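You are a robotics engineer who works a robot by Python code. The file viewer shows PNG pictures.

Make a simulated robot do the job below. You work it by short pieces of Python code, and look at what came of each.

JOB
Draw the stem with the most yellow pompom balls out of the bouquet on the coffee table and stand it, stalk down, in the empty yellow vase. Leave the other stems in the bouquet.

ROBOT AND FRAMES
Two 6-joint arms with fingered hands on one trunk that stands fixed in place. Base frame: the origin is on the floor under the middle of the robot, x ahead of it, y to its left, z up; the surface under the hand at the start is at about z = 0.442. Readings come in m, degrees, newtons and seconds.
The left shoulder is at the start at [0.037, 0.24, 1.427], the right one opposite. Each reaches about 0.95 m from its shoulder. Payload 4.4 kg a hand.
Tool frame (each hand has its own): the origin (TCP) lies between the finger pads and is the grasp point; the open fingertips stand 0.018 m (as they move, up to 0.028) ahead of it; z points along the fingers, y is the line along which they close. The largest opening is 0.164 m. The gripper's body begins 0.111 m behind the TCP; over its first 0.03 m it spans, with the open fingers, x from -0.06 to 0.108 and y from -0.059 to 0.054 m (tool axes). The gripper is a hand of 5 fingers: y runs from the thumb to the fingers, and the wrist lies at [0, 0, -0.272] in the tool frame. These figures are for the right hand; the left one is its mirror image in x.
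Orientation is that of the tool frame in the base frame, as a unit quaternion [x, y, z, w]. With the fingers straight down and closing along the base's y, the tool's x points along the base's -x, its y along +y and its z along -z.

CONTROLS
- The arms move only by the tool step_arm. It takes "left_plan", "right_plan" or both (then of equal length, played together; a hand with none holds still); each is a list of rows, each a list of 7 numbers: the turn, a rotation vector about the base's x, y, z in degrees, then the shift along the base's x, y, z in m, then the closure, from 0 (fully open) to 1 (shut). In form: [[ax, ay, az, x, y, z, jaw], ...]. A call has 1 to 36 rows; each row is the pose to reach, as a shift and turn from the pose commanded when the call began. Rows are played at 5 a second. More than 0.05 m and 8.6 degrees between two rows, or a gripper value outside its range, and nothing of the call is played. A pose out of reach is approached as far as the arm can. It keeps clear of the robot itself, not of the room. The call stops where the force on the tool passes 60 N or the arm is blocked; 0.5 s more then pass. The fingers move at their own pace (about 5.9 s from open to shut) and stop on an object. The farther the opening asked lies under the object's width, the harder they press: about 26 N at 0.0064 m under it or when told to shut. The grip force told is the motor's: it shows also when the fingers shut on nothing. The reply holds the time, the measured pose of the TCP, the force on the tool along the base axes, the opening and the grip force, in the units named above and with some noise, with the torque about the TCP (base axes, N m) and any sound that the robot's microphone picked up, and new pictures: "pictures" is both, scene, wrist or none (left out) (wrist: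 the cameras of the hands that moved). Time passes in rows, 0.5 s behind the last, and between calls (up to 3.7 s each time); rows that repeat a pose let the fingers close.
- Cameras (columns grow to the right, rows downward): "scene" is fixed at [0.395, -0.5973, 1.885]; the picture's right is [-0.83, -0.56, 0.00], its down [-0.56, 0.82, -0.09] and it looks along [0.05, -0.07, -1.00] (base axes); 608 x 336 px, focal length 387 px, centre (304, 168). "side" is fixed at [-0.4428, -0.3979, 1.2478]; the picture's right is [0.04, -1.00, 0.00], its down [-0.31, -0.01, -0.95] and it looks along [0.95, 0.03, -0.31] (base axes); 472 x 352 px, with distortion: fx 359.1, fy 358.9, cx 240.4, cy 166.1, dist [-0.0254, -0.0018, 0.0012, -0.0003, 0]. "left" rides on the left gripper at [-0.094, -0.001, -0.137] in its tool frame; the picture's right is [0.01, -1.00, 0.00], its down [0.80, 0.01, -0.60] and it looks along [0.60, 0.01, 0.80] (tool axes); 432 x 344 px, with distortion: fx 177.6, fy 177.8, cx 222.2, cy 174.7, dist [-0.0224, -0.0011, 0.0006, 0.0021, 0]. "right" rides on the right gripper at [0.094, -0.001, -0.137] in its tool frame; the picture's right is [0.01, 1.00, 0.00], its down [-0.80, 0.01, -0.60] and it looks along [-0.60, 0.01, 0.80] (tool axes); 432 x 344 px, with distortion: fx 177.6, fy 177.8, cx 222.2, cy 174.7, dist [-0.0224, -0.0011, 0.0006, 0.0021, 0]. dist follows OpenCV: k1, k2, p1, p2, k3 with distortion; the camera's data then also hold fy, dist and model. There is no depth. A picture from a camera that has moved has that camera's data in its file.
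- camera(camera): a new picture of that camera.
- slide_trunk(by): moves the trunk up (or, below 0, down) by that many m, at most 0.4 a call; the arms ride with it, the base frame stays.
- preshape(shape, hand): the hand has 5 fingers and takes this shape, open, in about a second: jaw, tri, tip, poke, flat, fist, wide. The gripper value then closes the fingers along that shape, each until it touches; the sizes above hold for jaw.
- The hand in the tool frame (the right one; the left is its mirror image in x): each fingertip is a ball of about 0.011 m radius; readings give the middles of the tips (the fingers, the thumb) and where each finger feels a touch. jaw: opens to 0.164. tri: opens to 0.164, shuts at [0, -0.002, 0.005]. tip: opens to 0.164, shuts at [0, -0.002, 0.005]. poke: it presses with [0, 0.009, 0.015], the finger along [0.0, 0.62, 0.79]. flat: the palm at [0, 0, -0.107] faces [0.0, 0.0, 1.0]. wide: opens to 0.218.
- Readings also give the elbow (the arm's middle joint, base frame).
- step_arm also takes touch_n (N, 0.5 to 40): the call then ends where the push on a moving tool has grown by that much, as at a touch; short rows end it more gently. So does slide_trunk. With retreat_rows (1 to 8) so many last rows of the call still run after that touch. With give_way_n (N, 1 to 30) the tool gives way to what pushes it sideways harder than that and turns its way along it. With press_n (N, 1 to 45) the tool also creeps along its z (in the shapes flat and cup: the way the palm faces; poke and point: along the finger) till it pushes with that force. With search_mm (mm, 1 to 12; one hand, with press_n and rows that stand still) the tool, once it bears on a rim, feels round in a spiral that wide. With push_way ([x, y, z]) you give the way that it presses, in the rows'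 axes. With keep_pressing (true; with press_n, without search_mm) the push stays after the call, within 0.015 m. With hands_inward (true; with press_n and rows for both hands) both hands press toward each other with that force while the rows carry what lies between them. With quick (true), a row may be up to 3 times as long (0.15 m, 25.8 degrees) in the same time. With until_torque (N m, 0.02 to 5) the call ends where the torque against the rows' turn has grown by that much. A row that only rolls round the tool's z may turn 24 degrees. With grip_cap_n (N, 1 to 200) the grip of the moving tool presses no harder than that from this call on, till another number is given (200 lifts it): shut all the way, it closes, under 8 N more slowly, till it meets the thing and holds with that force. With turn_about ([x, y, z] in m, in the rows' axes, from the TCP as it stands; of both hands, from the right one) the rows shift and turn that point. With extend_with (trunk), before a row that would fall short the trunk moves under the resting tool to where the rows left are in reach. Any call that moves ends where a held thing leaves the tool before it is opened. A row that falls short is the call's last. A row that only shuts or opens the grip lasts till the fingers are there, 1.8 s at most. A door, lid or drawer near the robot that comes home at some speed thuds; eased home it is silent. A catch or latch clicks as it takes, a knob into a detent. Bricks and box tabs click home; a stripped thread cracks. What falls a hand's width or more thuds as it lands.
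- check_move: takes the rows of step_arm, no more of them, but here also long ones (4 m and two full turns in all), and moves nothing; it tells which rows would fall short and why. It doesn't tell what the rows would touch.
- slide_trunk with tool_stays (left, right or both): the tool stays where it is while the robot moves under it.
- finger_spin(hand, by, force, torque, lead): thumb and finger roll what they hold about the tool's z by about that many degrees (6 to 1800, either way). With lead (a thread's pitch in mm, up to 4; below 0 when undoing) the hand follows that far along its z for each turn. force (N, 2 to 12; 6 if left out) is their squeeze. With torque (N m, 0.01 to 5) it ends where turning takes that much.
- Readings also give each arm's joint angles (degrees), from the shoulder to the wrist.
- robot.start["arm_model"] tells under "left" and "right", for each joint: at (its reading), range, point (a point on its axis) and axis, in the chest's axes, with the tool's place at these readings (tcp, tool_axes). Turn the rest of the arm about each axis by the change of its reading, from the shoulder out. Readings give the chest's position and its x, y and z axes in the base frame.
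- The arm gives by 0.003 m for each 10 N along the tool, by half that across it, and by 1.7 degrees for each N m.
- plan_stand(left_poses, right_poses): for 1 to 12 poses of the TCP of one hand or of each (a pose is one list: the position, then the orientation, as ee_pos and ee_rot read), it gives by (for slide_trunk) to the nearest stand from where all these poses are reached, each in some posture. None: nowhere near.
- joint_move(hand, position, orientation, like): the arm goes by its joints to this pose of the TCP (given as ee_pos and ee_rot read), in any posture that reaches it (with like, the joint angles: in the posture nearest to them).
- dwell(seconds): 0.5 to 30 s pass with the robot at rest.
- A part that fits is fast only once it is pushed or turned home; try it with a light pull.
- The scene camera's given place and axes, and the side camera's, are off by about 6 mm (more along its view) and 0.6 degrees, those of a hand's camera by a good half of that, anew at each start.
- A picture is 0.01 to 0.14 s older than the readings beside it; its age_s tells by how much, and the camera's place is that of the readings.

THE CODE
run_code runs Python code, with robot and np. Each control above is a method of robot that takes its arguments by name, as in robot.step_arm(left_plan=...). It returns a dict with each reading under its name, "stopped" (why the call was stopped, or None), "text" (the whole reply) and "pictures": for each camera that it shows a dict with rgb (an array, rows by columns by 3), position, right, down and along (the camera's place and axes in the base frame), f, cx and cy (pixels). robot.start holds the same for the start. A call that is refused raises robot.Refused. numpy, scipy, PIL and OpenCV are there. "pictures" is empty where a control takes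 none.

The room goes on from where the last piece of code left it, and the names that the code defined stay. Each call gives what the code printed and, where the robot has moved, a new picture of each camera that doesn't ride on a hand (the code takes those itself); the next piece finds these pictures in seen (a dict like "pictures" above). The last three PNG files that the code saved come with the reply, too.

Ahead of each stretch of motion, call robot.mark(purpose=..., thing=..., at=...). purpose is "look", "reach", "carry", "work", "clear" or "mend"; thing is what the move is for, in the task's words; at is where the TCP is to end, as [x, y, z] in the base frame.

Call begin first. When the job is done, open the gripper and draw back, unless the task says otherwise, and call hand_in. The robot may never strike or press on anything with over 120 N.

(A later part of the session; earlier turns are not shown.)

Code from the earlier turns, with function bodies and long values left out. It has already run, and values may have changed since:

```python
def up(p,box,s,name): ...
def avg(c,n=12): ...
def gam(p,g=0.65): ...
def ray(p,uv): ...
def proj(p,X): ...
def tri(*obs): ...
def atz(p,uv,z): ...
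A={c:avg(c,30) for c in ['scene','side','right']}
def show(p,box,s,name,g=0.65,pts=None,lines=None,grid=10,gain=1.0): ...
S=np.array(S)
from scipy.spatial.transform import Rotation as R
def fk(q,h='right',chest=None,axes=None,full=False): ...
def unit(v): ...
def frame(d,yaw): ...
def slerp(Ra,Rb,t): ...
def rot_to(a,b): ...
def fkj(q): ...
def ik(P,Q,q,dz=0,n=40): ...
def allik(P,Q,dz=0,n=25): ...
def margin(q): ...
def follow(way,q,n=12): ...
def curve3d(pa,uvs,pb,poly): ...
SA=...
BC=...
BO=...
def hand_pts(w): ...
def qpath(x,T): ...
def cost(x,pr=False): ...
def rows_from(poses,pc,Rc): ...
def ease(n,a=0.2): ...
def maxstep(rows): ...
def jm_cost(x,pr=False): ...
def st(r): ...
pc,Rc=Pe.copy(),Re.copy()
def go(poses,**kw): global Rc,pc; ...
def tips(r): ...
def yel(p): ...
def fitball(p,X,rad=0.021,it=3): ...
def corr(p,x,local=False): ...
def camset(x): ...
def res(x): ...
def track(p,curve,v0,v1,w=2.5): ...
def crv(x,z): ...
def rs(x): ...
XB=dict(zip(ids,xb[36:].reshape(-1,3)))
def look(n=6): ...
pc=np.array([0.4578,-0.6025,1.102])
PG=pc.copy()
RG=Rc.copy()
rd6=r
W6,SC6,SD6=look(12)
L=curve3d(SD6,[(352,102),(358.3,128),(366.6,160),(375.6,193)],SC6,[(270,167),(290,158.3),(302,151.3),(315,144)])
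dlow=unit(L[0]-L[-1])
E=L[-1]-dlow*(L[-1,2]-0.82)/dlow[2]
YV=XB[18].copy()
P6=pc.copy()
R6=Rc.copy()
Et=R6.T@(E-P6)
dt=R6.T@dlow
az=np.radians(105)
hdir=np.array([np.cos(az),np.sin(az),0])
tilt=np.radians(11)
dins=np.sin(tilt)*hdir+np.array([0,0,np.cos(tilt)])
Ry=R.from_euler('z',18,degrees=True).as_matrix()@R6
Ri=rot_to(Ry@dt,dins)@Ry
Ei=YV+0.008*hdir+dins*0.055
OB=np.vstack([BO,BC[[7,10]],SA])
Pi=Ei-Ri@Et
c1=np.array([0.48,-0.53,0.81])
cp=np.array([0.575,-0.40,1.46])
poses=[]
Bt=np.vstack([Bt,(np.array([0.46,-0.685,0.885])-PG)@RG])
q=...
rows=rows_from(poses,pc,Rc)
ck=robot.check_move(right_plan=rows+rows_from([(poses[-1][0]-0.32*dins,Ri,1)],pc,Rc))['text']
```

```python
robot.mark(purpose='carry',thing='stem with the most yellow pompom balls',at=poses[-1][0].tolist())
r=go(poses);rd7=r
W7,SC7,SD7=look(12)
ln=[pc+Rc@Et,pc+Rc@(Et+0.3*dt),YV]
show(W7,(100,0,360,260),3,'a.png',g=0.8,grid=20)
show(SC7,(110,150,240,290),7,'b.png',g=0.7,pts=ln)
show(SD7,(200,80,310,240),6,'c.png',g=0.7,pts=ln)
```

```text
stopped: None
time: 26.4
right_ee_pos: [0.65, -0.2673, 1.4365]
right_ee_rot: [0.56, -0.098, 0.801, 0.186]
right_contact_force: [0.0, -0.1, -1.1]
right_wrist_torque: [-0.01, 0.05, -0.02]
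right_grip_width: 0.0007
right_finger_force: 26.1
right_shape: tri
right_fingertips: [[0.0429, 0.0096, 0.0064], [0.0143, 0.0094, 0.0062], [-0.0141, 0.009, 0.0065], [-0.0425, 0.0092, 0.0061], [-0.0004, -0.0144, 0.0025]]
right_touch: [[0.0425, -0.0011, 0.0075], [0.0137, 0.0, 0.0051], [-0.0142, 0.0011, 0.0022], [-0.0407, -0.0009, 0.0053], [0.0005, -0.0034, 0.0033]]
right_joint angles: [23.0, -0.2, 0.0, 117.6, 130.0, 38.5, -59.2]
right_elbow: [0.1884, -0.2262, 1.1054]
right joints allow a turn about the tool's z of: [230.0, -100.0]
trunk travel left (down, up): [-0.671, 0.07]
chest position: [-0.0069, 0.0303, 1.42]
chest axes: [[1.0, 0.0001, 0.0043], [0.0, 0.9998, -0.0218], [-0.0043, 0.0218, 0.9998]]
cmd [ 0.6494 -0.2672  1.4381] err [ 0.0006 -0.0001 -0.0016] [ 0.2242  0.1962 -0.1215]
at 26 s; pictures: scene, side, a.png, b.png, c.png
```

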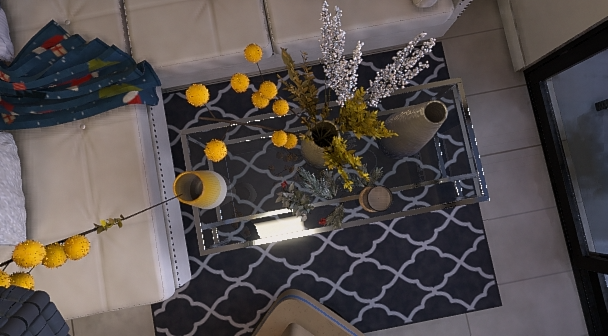

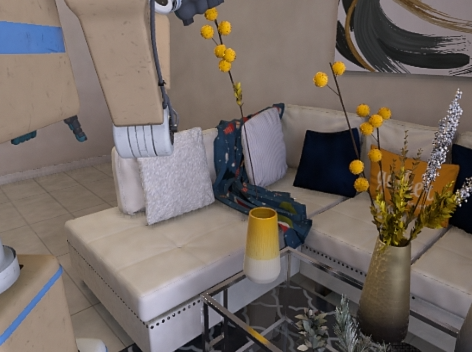

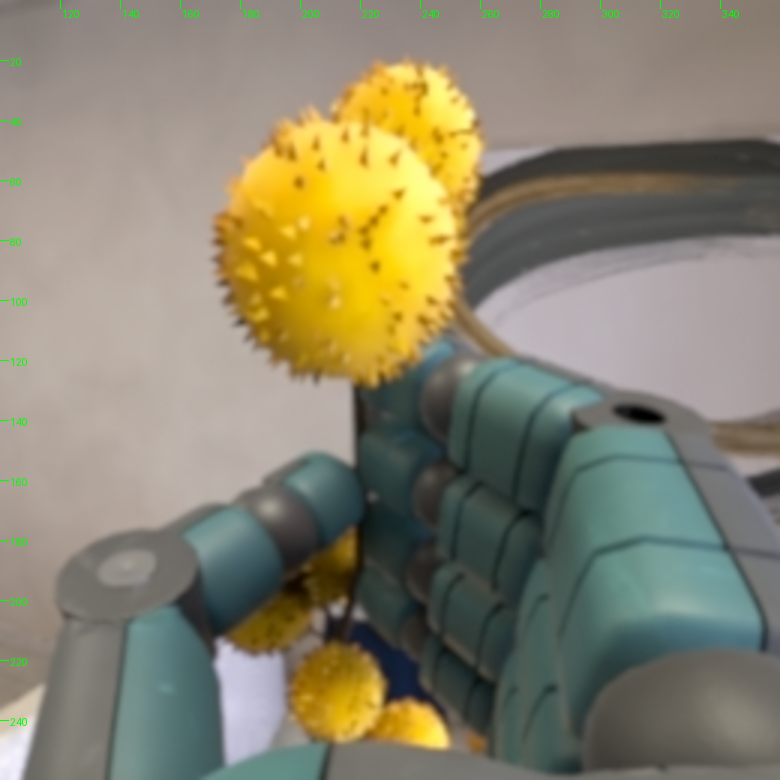

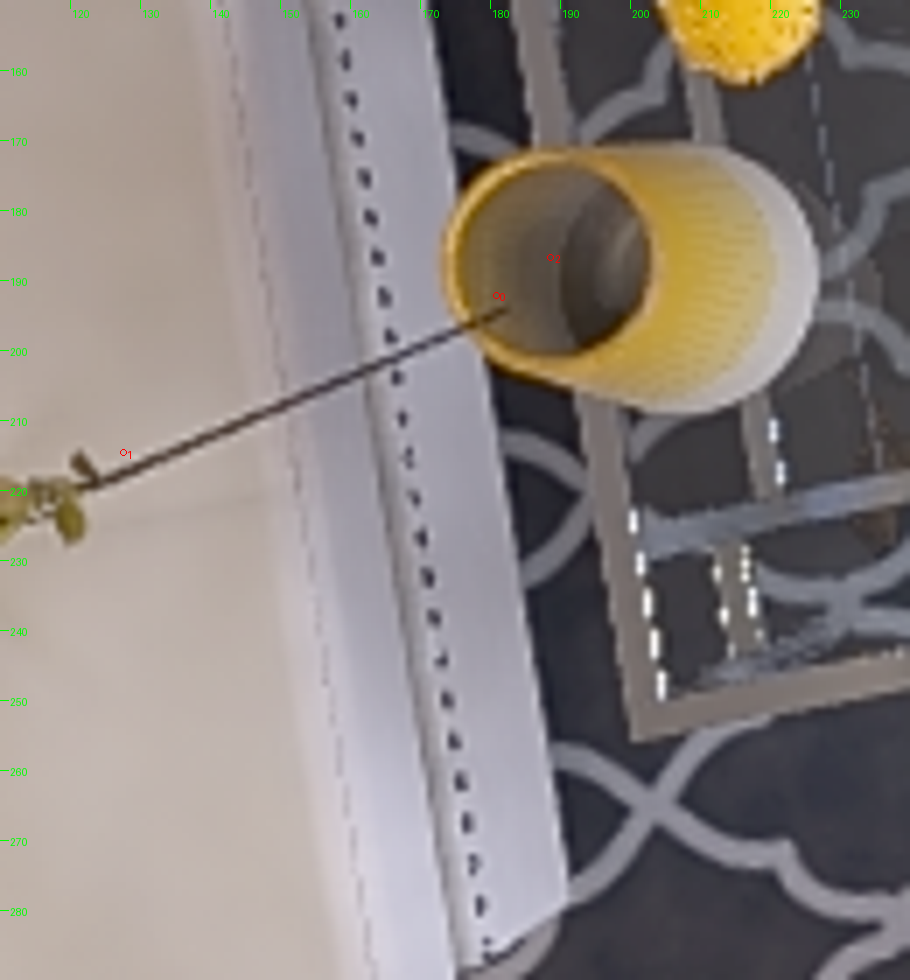

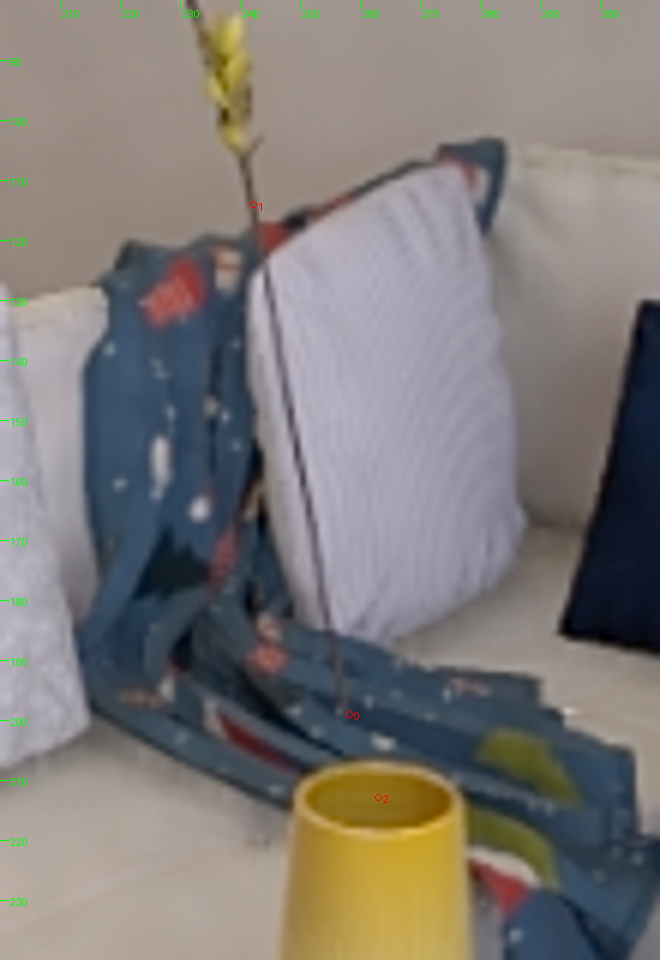

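```python
E7,e1=tri((SC7,(182.5,194.2)),(SD7,(257.3,198.5)));U7,e2=tri((SC7,(124,219)),(SD7,(240.3,105.5)));d7=unit(U7-E7);print(E7,e1,U7,e2,d7,dins)
assert np.linalg.norm(E7-Ei)<0.02
P7,R7=pc.copy(),Rc.copy();Et=R7.T@(E7-P7);dt=R7.T@d7
Eb=np.r_[YV[:2],0.453]-0.030*hdir;df=unit(YV+0.032*hdir-Eb);Rf=rot_to(d7,df)@R7
Ea=Eb+df*0.024
poses=[]
for t in ease(18,0.3):
    e=E7+(Ea-E7)*t;Rr=slerp(R7,Rf,t);poses.append((e-Rr@Et,Rr,1.0));d=Rr@dt
    m_=e+d*(YV[2]-e[2])/d[2]-YV;assert np.linalg.norm(m_)<0.034
robot.mark(purpose='carry',thing='stem with the most yellow pompom balls',at=(Eb-Rf@Et).tolist())
r=go(poses)
if r['stopped'] is None and np.linalg.norm(r['right_contact_force'])<3:
    Pa=pc.copy()
    r=go([(Pa-df*0.0025*(i+1),Rf,1.0) for i in range(14)],touch_n=2.0)
rd8=r
print('end at',np.array(r['right_ee_pos'])+Rf@Et)
W8,SC8,SD8=look(12)
ln=[pc+Rc@Et,pc+Rc@(Et+0.3*dt),YV]
show(W8,(100,0,360,260),3,'a.png',g=0.8,grid=20)
show(SC8,(60,150,240,330),5,'b.png',g=0.7,pts=ln)
show(SD8,(160,60,310,300),4,'c.png',g=0.7,pts=ln)
```

```text
[ 0.6916 -0.418   0.7677] [np.float64(0.0010881299748402916), np.float64(0.0010881299748402233)] [ 0.6765 -0.3604  1.0848] [np.float64(0.0013356730100403695), np.float64(0.0013356730100402103)] [-0.0467  0.1786  0.9828] [-0.0494  0.1843  0.9816]
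stopped: None
time: 31.1
right_ee_pos: [0.6593, -0.2783, 1.1371]
right_ee_rot: [0.548, -0.078, 0.808, 0.2]
right_contact_force: [0.8, 0.3, 0.1]
right_wrist_torque: [0.03, 0.0, -0.02]
right_grip_width: 0.0006
right_finger_force: 25.8
right_shape: tri
right_fingertips: [[0.0429, 0.0096, 0.0064], [0.0143, 0.0094, 0.0062], [-0.0141, 0.009, 0.0065], [-0.0425, 0.0092, 0.0061], [-0.0004, -0.0144, 0.0025]]
right_touch: [[0.0425, -0.0006, 0.0069], [0.014, 0.0001, 0.0042], [-0.0141, 0.0016, 0.0029], [-0.041, -0.0012, 0.0047], [-0.0006, -0.0024, 0.0032]]
right_joint angles: [9.7, -2.1, 0.0, 76.9, 41.3, 36.1, 37.9]
right_elbow: [0.1113, -0.2287, 1.0759]
right joints allow a turn about the tool's z of: [130.0, -210.0]
trunk travel left (down, up): [-0.671, 0.07]
chest position: [-0.0073, 0.0302, 1.42]
chest axes: [[1.0, 0.0001, 0.0045], [0.0, 0.9998, -0.0217], [-0.0045, 0.0217, 0.9998]]
cmd [ 0.6592 -0.2772  1.1375] err [ 0.0001 -0.0011 -0.0004] [ 0.0521  0.0607 -0.1278]
stopped: stopped in row 9 (right hand): the force on the tool changed by as much as was asked; the commanded pose now lies on the row's line, as far along as the tool got
time: 33.3
right_ee_pos: [0.6623, -0.2833, 1.1217]
right_ee_rot: [0.548, -0.078, 0.808, 0.2]
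right_contact_force: [-0.4, -0.1, 0.2]
right_wrist_torque: [0.04, 0.03, -0.02]
right_grip_width: 0.0006
right_finger_force: 26.3
right_shape: tri
right_fingertips: [[0.0429, 0.0096, 0.0064], [0.0143, 0.0094, 0.0062], [-0.0141, 0.009, 0.0065], [-0.0425, 0.0092, 0.0061], [-0.0004, -0.0144, 0.0025]]
right_touch: [[0.0415, -0.0017, 0.0065], [0.0139, 0.0006, 0.0048], [-0.0152, 0.001, 0.0028], [-0.0413, -0.0007, 0.0047], [-0.0002, -0.003, 0.0028]]
right_joint angles: [10.4, -1.4, 0.0, 73.4, 39.8, 38.2, 40.8]
right_elbow: [0.1155, -0.2336, 1.0746]
right joints allow a turn about the tool's z of: [130.0, -210.0]
trunk travel left (down, up): [-0.671, 0.07]
chest position: [-0.0071, 0.0299, 1.42]
chest axes: [[1.0, 0.0, 0.0044], [0.0001, 0.9998, -0.0215], [-0.0044, 0.0215, 0.9998]]
stopped in row 9 (right hand): the force on the tool changed by as much as was asked; the commanded pose now lies on the row's line, as far along as the tool got
cmd [ 0.6623 -0.2833  1.1217] err [0. 0. 0.] [0. 0. 0.]
end at [ 0.7142 -0.4678  0.4605]
at 33 s; pictures: scene, side, a.png, b.png, c.png
```

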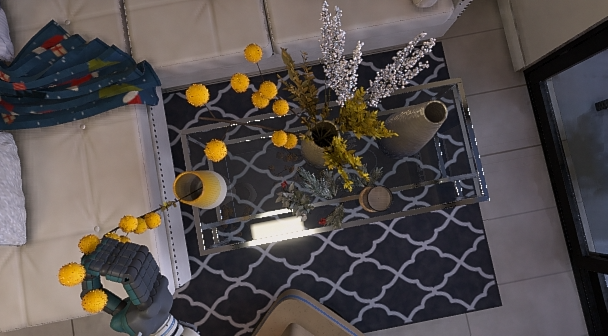

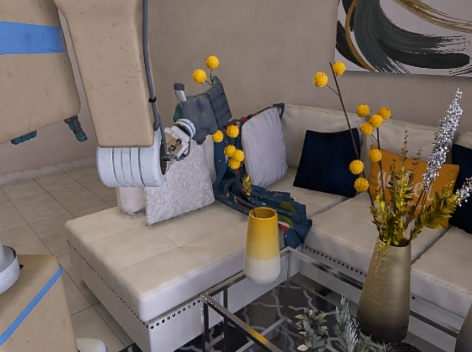

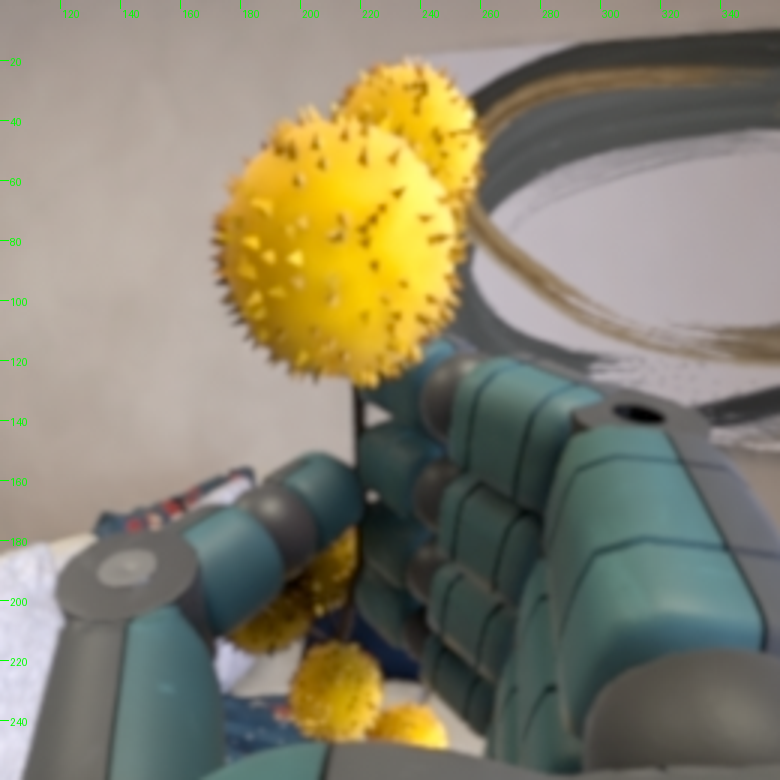

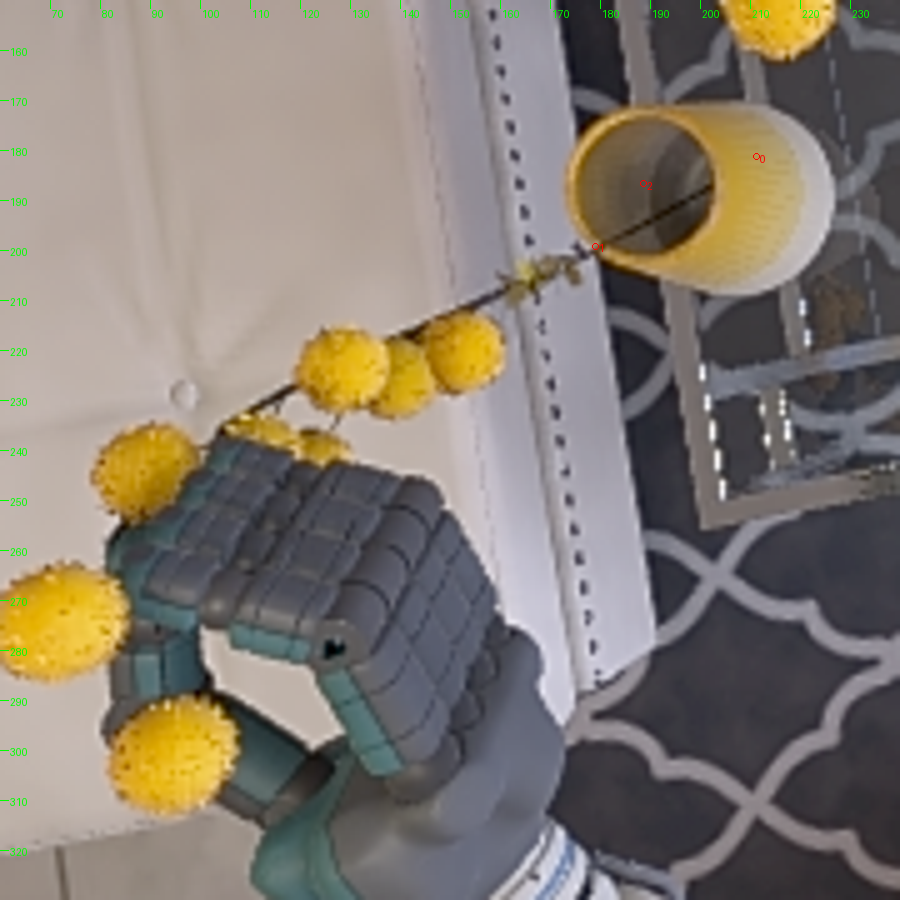

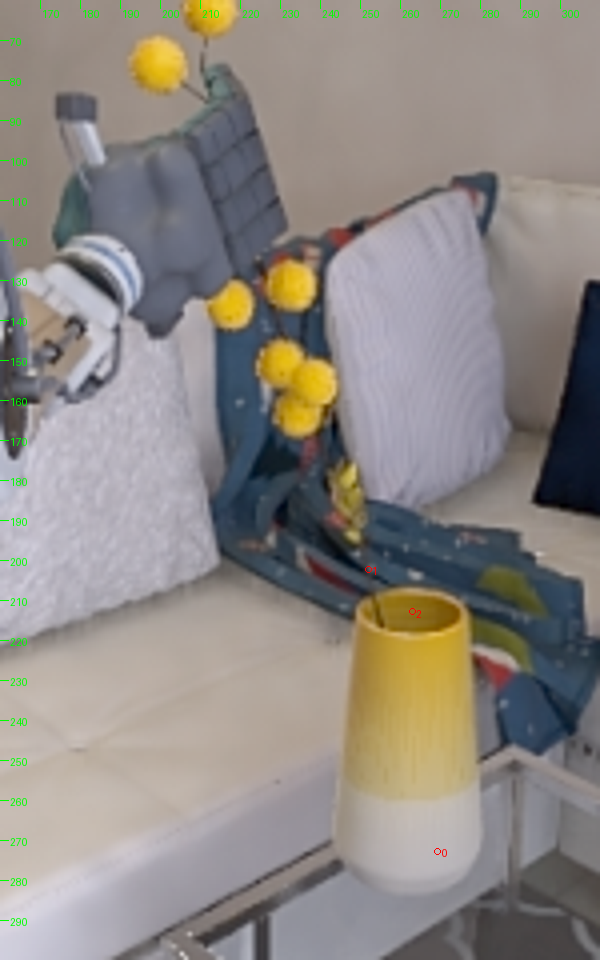

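```python
robot.mark(purpose='clear',thing='stem with the most yellow pompom balls',at=(pc-0.16*Rc[:,2]).tolist())
r=go([(pc,Rc,1-0.034*(i+1)) for i in range(16)]);rd9=r
W9,SC9,SD9=look(6)
show(W9,(60,0,380,280),3,'a.png',g=0.8,grid=20)
show(SC9,(30,150,240,336),5,'b.png',g=0.7)
show(SD9,(160,40,310,300),4,'c.png',g=0.7)
```

```text
stopped: None
time: 39.2
right_ee_pos: [0.6612, -0.282, 1.1231]
right_ee_rot: [0.548, -0.078, 0.808, 0.2]
right_contact_force: [1.2, 0.3, 0.5]
right_mean force: [-0.15, 0.16, 1.01]
right_wrist_torque: [0.06, 0.01, 0.01]
right_grip_width: 0.0907
right_finger_force: 0.2
right_shape: tri
right_fingertips: [[0.0435, 0.055, 0.0065], [0.0141, 0.0545, 0.0065], [-0.0134, 0.055, 0.0069], [-0.043, 0.0554, 0.0071], [-0.0009, -0.0611, 0.0031]]
right_touch: [-, -, -, -, [-0.0164, -0.0496, -0.0857]]
right_joint angles: [10.3, -1.5, 0.0, 73.6, 39.6, 38.2, 40.8]
right_elbow: [0.1147, -0.2301, 1.078]
right joints allow a turn about the tool's z of: [130.0, -210.0]
trunk travel left (down, up): [-0.671, 0.07]
chest position: [-0.0074, 0.0302, 1.42]
chest axes: [[1.0, 0.0001, 0.0047], [0.0, 0.9998, -0.0217], [-0.0047, 0.0217, 0.9998]]
cmd [ 0.6623 -0.2833  1.1217] err [-0.0011  0.0013  0.0014] [0. 0. 0.]
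at 39 s; pictures: scene, side, a.png, b.png, c.png
```

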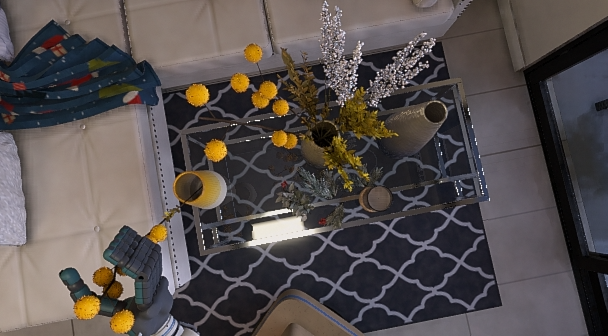

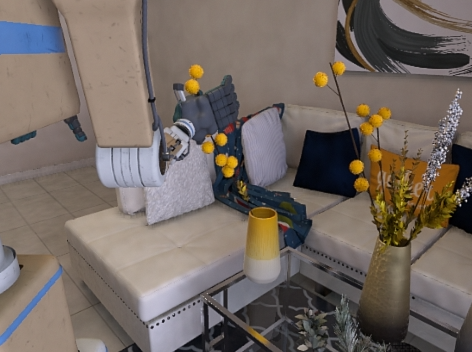

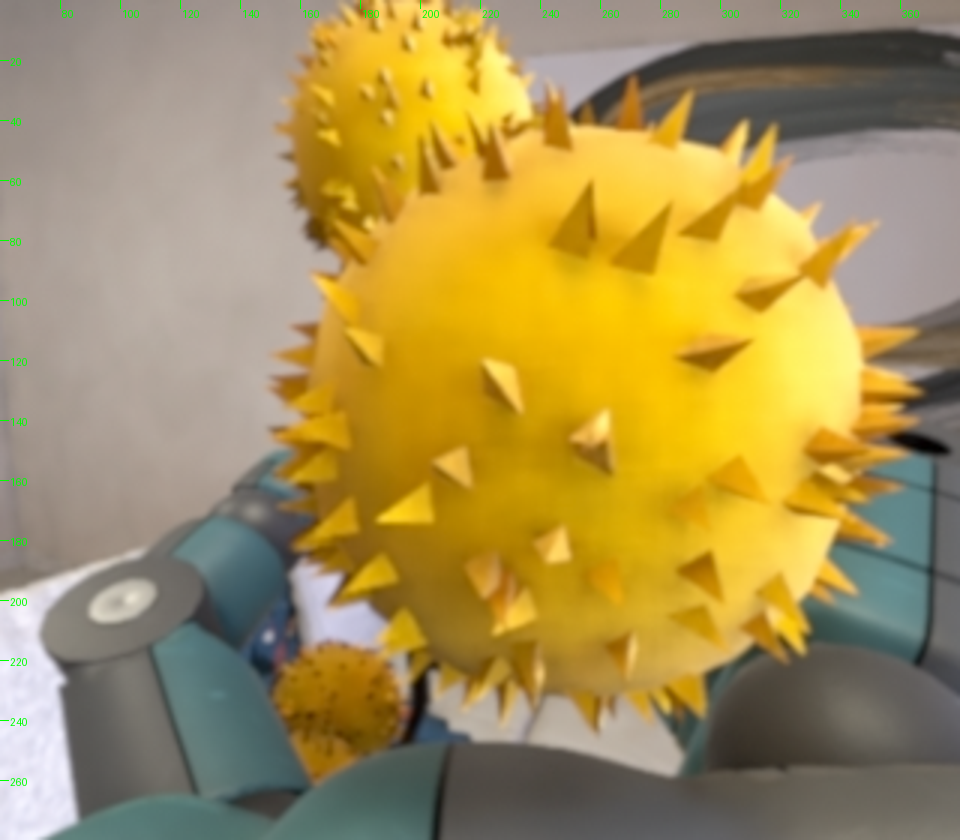

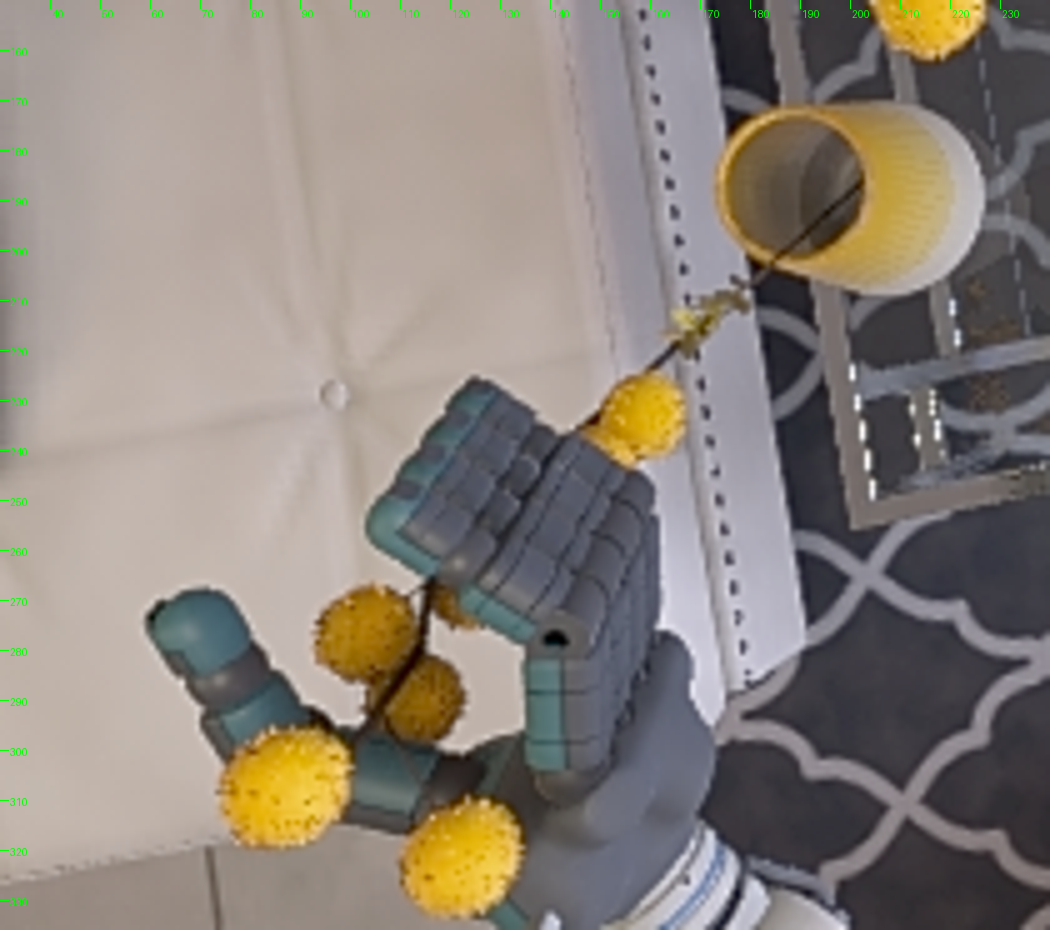

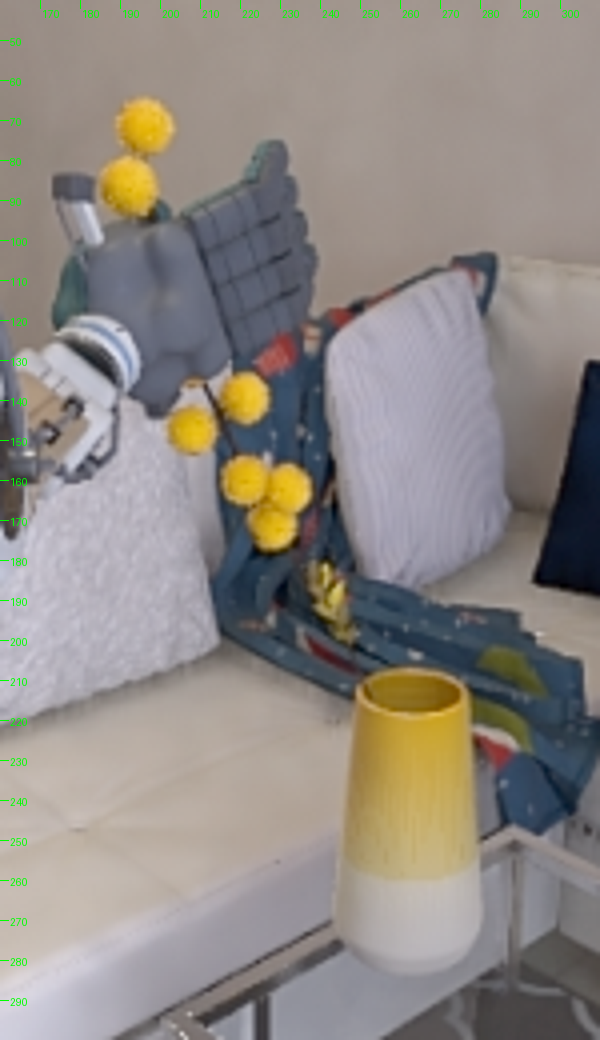

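```python
def t2(a,b): return tri((SC9,(30+a[0]/5,150+a[1]/5)),(SD9,(160+b[0]/4,40+b[1]/4)))
N=[t2((286,787),(146,125)),t2((462,856),(130,186)),t2((643,415),(286,488))];print(N)
src=np.array([XB[0],XB[1],XB[9]]);dst=np.array([n[0] for n in N])
Rk=R.align_vectors(dst-dst.mean(0),src-src.mean(0))[0];tf=lambda X:Rk.apply(np.array(X)-src.mean(0))+dst.mean(0)
NB=tf([XB[i] for i in (0,1,2,3,4,5,6,9)]);NS=tf(S);print(np.linalg.norm(tf(src)-dst,axis=1))
print((NB-pc)@Rc);print((NS-pc)@Rc);print('end',tf([0.44,-0.85,0.455])-YV)
P9,R9=pc.copy(),Rc.copy()
c1=P9+R9@np.array([0.02,-0.025,-0.15]);Pz=np.array([0.41,-0.24,1.085]);Rz=R.from_euler('z',28,degrees=True).as_matrix()@R9@R.from_euler('y',-10,degrees=True).as_matrix()
n=20;tt=np.arange(1,n+1)/n;T=(3*tt**2-2*tt**3)**1.25
poses=[((1-t)**2*P9+2*t*(1-t)*c1+t*t*Pz,slerp(R9,Rz,t**1.5),max(0,0.456-0.034*(i+1))) for i,t in enumerate(T)]
q=np.array(rd9['right_joint angles'])
for p,Rr,j in poses:
    H=p+hand_pts(0.164*(1-j))@Rr.T;q,e=ik(p,Rr,q);print(p.round(3),np.linalg.norm(H[:,None]-NB[None],axis=2).min().round(3),q.round(0),fkj(q)[3][2].round(2),fkj(q)[3][4].round(2))
rows=rows_from(poses,pc,Rc);print(maxstep(rows));print(robot.check_move(right_plan=rows)['text'])
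```

```text
[(array([ 0.6005, -0.2369,  1.1924]), [np.float64(0.0011085859026429062), np.float64(0.001108585902642825)]), (array([ 0.544 , -0.2335,  1.1551]), [np.float64(0.0008970759837689153), np.float64(0.0008970759837688408)]), (array([ 0.646 , -0.3318,  0.9111]), [np.float64(0.0008238865676094943), np.float64(0.0008238865676094799)])]
[0.0017 0.0005 0.0019]
[[ 0.0939 -0.0101 -0.0413]
 [ 0.0801  0.0064 -0.1059]
 [-0.0313 -0.0436 -0.0826]
 [-0.0366 -0.0388 -0.05  ]
 [-0.0849 -0.0214 -0.0719]
 [-0.129  -0.026  -0.097 ]
 [-0.1305  0.0006 -0.0547]
 [-0.1977  0.0308 -0.0784]]
[[ 0.0572 -0.0131 -0.058 ]
 [ 0.0307 -0.0145 -0.0625]
 [-0.0105 -0.018  -0.0591]
 [-0.0662 -0.0291 -0.0547]
 [-0.1195 -0.0272 -0.0573]
 [-0.1663 -0.0196 -0.0618]
 [-0.2598  0.0064 -0.077 ]
 [-0.2872  0.0164 -0.0816]]
end [ 0.0082 -0.03   -0.2574]
[ 0.662 -0.283  1.122] 0.038 [11. -1.  0. 74. 40. 38. 41.] [ 0.11 -0.21  1.08] [ 0.43 -0.19  1.02]
[ 0.659 -0.281  1.121] 0.04 [10. -2.  0. 74. 39. 38. 41.] [ 0.11 -0.21  1.08] [ 0.43 -0.19  1.02]
[ 0.655 -0.279  1.119] 0.04 [ 9. -2.  0. 75. 39. 38. 41.] [ 0.1  -0.2   1.08] [ 0.42 -0.19  1.01]
[ 0.648 -0.274  1.117] 0.041 [ 8. -3.  0. 76. 37. 38. 41.] [ 0.09 -0.2   1.08] [ 0.41 -0.18  1.01]
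[ 0.638 -0.269  1.114] 0.046 [ 6. -4.  0. 77. 36. 37. 42.] [ 0.08 -0.19  1.08] [ 0.4  -0.18  1.01]
[ 0.626 -0.262  1.11 ] 0.05 [ 4. -5.  0. 79. 33. 36. 44.] [ 0.07 -0.19  1.07] [ 0.39 -0.17  1.01]
[ 0.611 -0.256  1.106] 0.054 [ 1. -6.  0. 82. 30. 35. 46.] [ 0.05 -0.18  1.07] [ 0.37 -0.17  1.01]
[ 0.595 -0.249  1.102] 0.06 [-2. -8.  0. 85. 25. 33. 50.] [ 0.03 -0.17  1.07] [ 0.35 -0.17  1.  ]
[ 0.576 -0.242  1.098] 0.067 [-5. -9.  0. 88. 20. 31. 54.] [ 0.01 -0.17  1.07] [ 0.33 -0.17  1.  ]
[ 0.557 -0.237  1.095] 0.079 [ -9. -10.   0.  91.  14.  30.  60.] [-0.01 -0.16  1.07] [ 0.31 -0.17  1.  ]
[ 0.537 -0.233  1.092] 0.084 [-13. -10.   0.  94.   6.  28.  68.] [-0.03 -0.16  1.08] [ 0.29 -0.18  1.  ]
[ 0.516 -0.23   1.089] 0.094 [-17. -11.   0.  98.  -2.  27.  77.] [-0.06 -0.15  1.08] [ 0.26 -0.19  1.  ]
[ 0.496 -0.229  1.087] 0.106 [-21. -10.   0. 101. -10.  26.  86.] [-0.08 -0.15  1.08] [ 0.24 -0.2   1.01]
[ 0.477 -0.229  1.085] 0.118 [-24.  -9.   0. 104. -17.  26.  95.] [-0.1  -0.16  1.09] [ 0.22 -0.21  1.01]
[ 0.459 -0.23   1.085] 0.129 [-27.  -8.   0. 106. -23.  26. 103.] [-0.12 -0.16  1.09] [ 0.2  -0.22  1.01]
[ 0.443 -0.233  1.084] 0.139 [-30.  -6.   0. 108. -27.  26. 109.] [-0.13 -0.17  1.1 ] [ 0.18 -0.23  1.02]
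[ 0.429 -0.235  1.084] 0.149 [-32.  -4.   0. 110. -29.  27. 114.] [-0.15 -0.18  1.1 ] [ 0.17 -0.24  1.02]
[ 0.419 -0.238  1.085] 0.156 [-33.  -2.   0. 111. -30.  27. 117.] [-0.16 -0.19  1.11] [ 0.15 -0.25  1.02]
[ 0.412 -0.239  1.085] 0.161 [-34.  -1.   0. 112. -31.  28. 119.] [-0.16 -0.2   1.11] [ 0.15 -0.26  1.02]
[ 0.41  -0.24   1.085] 0.162 [-34.  -1.   0. 112. -31.  28. 119.] [-0.16 -0.2   1.11] [ 0.15 -0.26  1.02]
(np.float64(2.7645262836547233), np.float64(0.020842849654598598), np.float64(2.764526283654718))
right hand would fall short: row 10, 11, 12, 13, 14, 15, 16, 17, 18, 19, 20 (row 10: the arm would meet the robot's body; short by 0.014 m and 1.0 degrees; another posture of the arm reaches the last pose; with extend_with the robot looks for a place from which the rows are in reach)
right fingertips at the last pose, as now bent (base frame): [[0.409, -0.289, 1.133], [0.416, -0.291, 1.105], [0.422, -0.293, 1.078], [0.429, -0.296, 1.05], [0.408, -0.177, 1.08]]
at 39 s; pictures: scene, side
```

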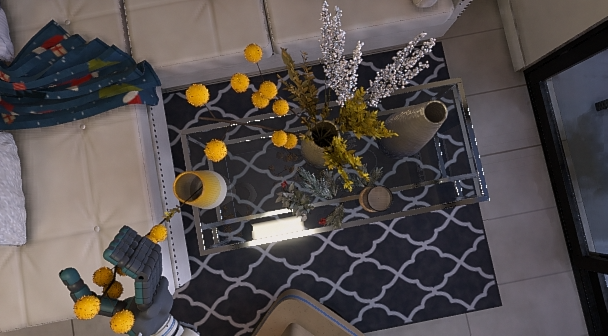

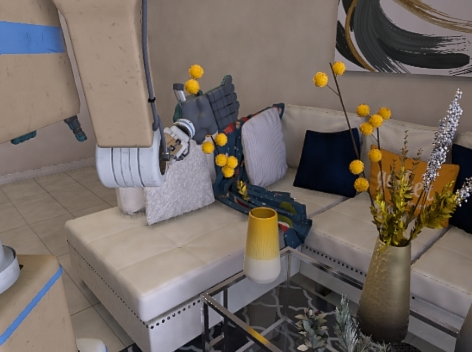

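```python
s0=np.array([0,-0.017,-0.06]);Sw=P9+R9@s0;s1=np.array([-0.035,0.01,0.19]);sc_=np.array([-0.02,0.012,0.04])
Rz=R.from_euler('z',31,degrees=True).as_matrix()@R9@R.from_euler('y',-6,degrees=True).as_matrix()
T=(3*tt**2-2*tt**3)**1.15
poses=[]
for i,t in enumerate(T):
    Rr=slerp(R9,Rz,1-(1-t)**1.8);s_=(1-t)**2*s0+2*t*(1-t)*sc_+t*t*s1;poses.append((Sw-Rr@s_,Rr,max(0,0.456-0.034*(i+1))))
q=np.array(rd9['right_joint angles'])
for p,Rr,j in poses:
    H=p+hand_pts(0.164*(1-j))@Rr.T;q,e=ik(p,Rr,q);print(p.round(3),np.linalg.norm(H[:,None]-NB[None],axis=2).min().round(3),((NB[2]-p)@Rr).round(3),q.round(0),fkj(q)[3][4].round(2))
rows=rows_from(poses,pc,Rc);print(maxstep(rows));print(robot.check_move(right_plan=rows)['text'])
```

```text
[ 0.662 -0.283  1.122] 0.038 [-0.032 -0.043 -0.082] [11. -1.  0. 74. 40. 38. 41.] [ 0.43 -0.19  1.02]
[ 0.66  -0.281  1.121] 0.04 [-0.032 -0.043 -0.079] [10. -1.  0. 74. 39. 37. 41.] [ 0.43 -0.19  1.02]
[ 0.657 -0.277  1.12 ] 0.041 [-0.033 -0.042 -0.073] [ 9. -2.  0. 75. 37. 36. 43.] [ 0.42 -0.19  1.02]
[ 0.652 -0.271  1.118] 0.043 [-0.035 -0.04  -0.066] [ 8. -2.  0. 77. 35. 34. 45.] [ 0.41 -0.19  1.02]
[ 0.645 -0.265  1.115] 0.047 [-0.037 -0.038 -0.055] [ 6. -2.  0. 79. 32. 32. 49.] [ 0.4  -0.2   1.02]
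[ 0.636 -0.259  1.113] 0.055 [-0.04  -0.036 -0.042] [ 4. -2.  0. 82. 27. 29. 54.] [ 0.39 -0.2   1.02]
[ 0.624 -0.252  1.11 ] 0.058 [-0.043 -0.033 -0.027] [ 1. -2.  0. 84. 22. 27. 60.] [ 0.37 -0.21  1.01]
[ 0.609 -0.247  1.106] 0.066 [-0.046 -0.031 -0.01 ] [-2. -2.  0. 87. 15. 25. 68.] [ 0.36 -0.21  1.01]
[ 0.593 -0.243  1.103] 0.072 [-0.049 -0.028  0.008] [-5. -1.  0. 90.  7. 24. 76.] [ 0.34 -0.22  1.01]
[ 0.575 -0.241  1.1  ] 0.081 [-0.052 -0.026  0.028] [-8. -0.  0. 92. -0. 23. 85.] [ 0.32 -0.23  1.01]
[ 0.555 -0.241  1.096] 0.089 [-0.056 -0.023  0.049] [-11.   1.   0.  95.  -7.  24.  94.] [ 0.3  -0.24  1.01]
[ 0.535 -0.242  1.093] 0.095 [-0.059 -0.021  0.07 ] [-14.   2.   0.  97. -12.  25. 101.] [ 0.28 -0.25  1.01]
[ 0.515 -0.245  1.09 ] 0.104 [-0.062 -0.02   0.091] [-17.   3.   0.  99. -16.  26. 106.] [ 0.26 -0.27  1.01]
[ 0.495 -0.248  1.087] 0.115 [-0.064 -0.019  0.112] [-20.   4.   0. 100. -18.  28. 109.] [ 0.24 -0.28  1.01]
[ 0.477 -0.252  1.084] 0.126 [-0.066 -0.018  0.131] [-22.   5.   0. 101. -18.  29. 111.] [ 0.22 -0.28  1.  ]
[ 0.46  -0.255  1.081] 0.138 [-0.068 -0.018  0.148] [-24.   6.   0. 102. -18.  31. 112.] [ 0.2  -0.29  1.  ]
[ 0.446 -0.258  1.078] 0.149 [-0.07  -0.018  0.163] [-26.   7.   0. 103. -18.  32. 112.] [ 0.19 -0.29  1.  ]
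[ 0.436 -0.26   1.076] 0.157 [-0.071 -0.018  0.174] [-28.   7.   0. 103. -18.  33. 112.] [ 0.18 -0.3   1.  ]
[ 0.429 -0.261  1.075] 0.163 [-0.072 -0.018  0.181] [-28.   7.   0. 103. -18.  34. 112.] [ 0.17 -0.3   1.  ]
[ 0.426 -0.262  1.074] 0.164 [-0.072 -0.018  0.183] [-29.   7.   0. 103. -17.  34. 112.] [ 0.17 -0.3   1.  ]
(np.float64(2.959140193290042), np.float64(0.020605411512372423), np.float64(2.959140193290039))
every row is in reach
right fingertips at the last pose, as now bent (base frame): [[0.425, -0.311, 1.123], [0.434, -0.313, 1.095], [0.443, -0.314, 1.068], [0.451, -0.316, 1.041], [0.421, -0.199, 1.07]]
at 39 s; pictures: scene, side
```

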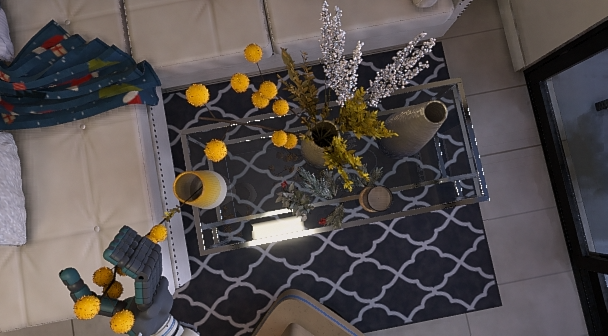

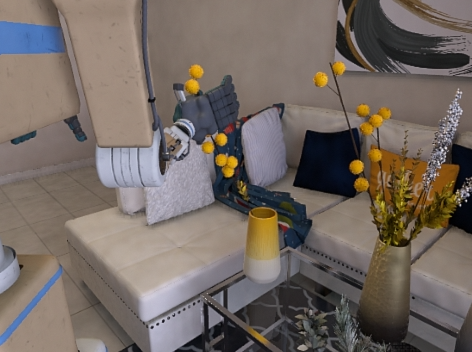

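```python
robot.mark(purpose='clear',thing='stem with the most yellow pompom balls',at=poses[-1][0].tolist())
r=go(poses);rd10=r
W10,SC10,SD10=look(6)
show(W10,(0,0,432,344),2.5,'a.png',g=0.8,grid=0)
up(np.vstack([gam(A['scene'],.8),gam(SC10,.8)]),None,2,'b.png')
up(np.hstack([gam(A['side'],.8)[:,150:],gam(SD10,.8)[:,150:]]),None,2.5,'c.png')
```

```text
stopped: None
time: 43.5
right_ee_pos: [0.4255, -0.2599, 1.074]
right_ee_rot: [0.59, 0.074, 0.804, -0.02]
right_contact_force: [0.3, 0.1, -0.1]
right_wrist_torque: [-0.02, 0.0, -0.01]
right_grip_width: 0.1639
right_finger_force: 0.0
right_shape: tri
right_fingertips: [[0.0436, 0.0928, 0.0058], [0.0139, 0.0929, 0.006], [-0.0133, 0.0928, 0.006], [-0.0431, 0.0936, 0.0063], [0.0001, -0.0955, 0.0045]]
right_joint angles: [-28.5, 6.9, 0.0, 102.6, -17.4, 34.8, 111.7]
right_elbow: [-0.1327, -0.2748, 1.0956]
right joints allow a turn about the tool's z of: [60.0, -280.0]
trunk travel left (down, up): [-0.671, 0.07]
chest position: [-0.0118, 0.0307, 1.4209]
chest axes: [[1.0, 0.0002, 0.0067], [0.0, 0.9998, -0.0212], [-0.0067, 0.0212, 0.9998]]
cmd [ 0.4264 -0.2618  1.0745] err [-0.0009  0.0019 -0.0005] [-0.0903 -0.2786  0.1701]
at 44 s; pictures: scene, side, a.png, b.png, c.png
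```

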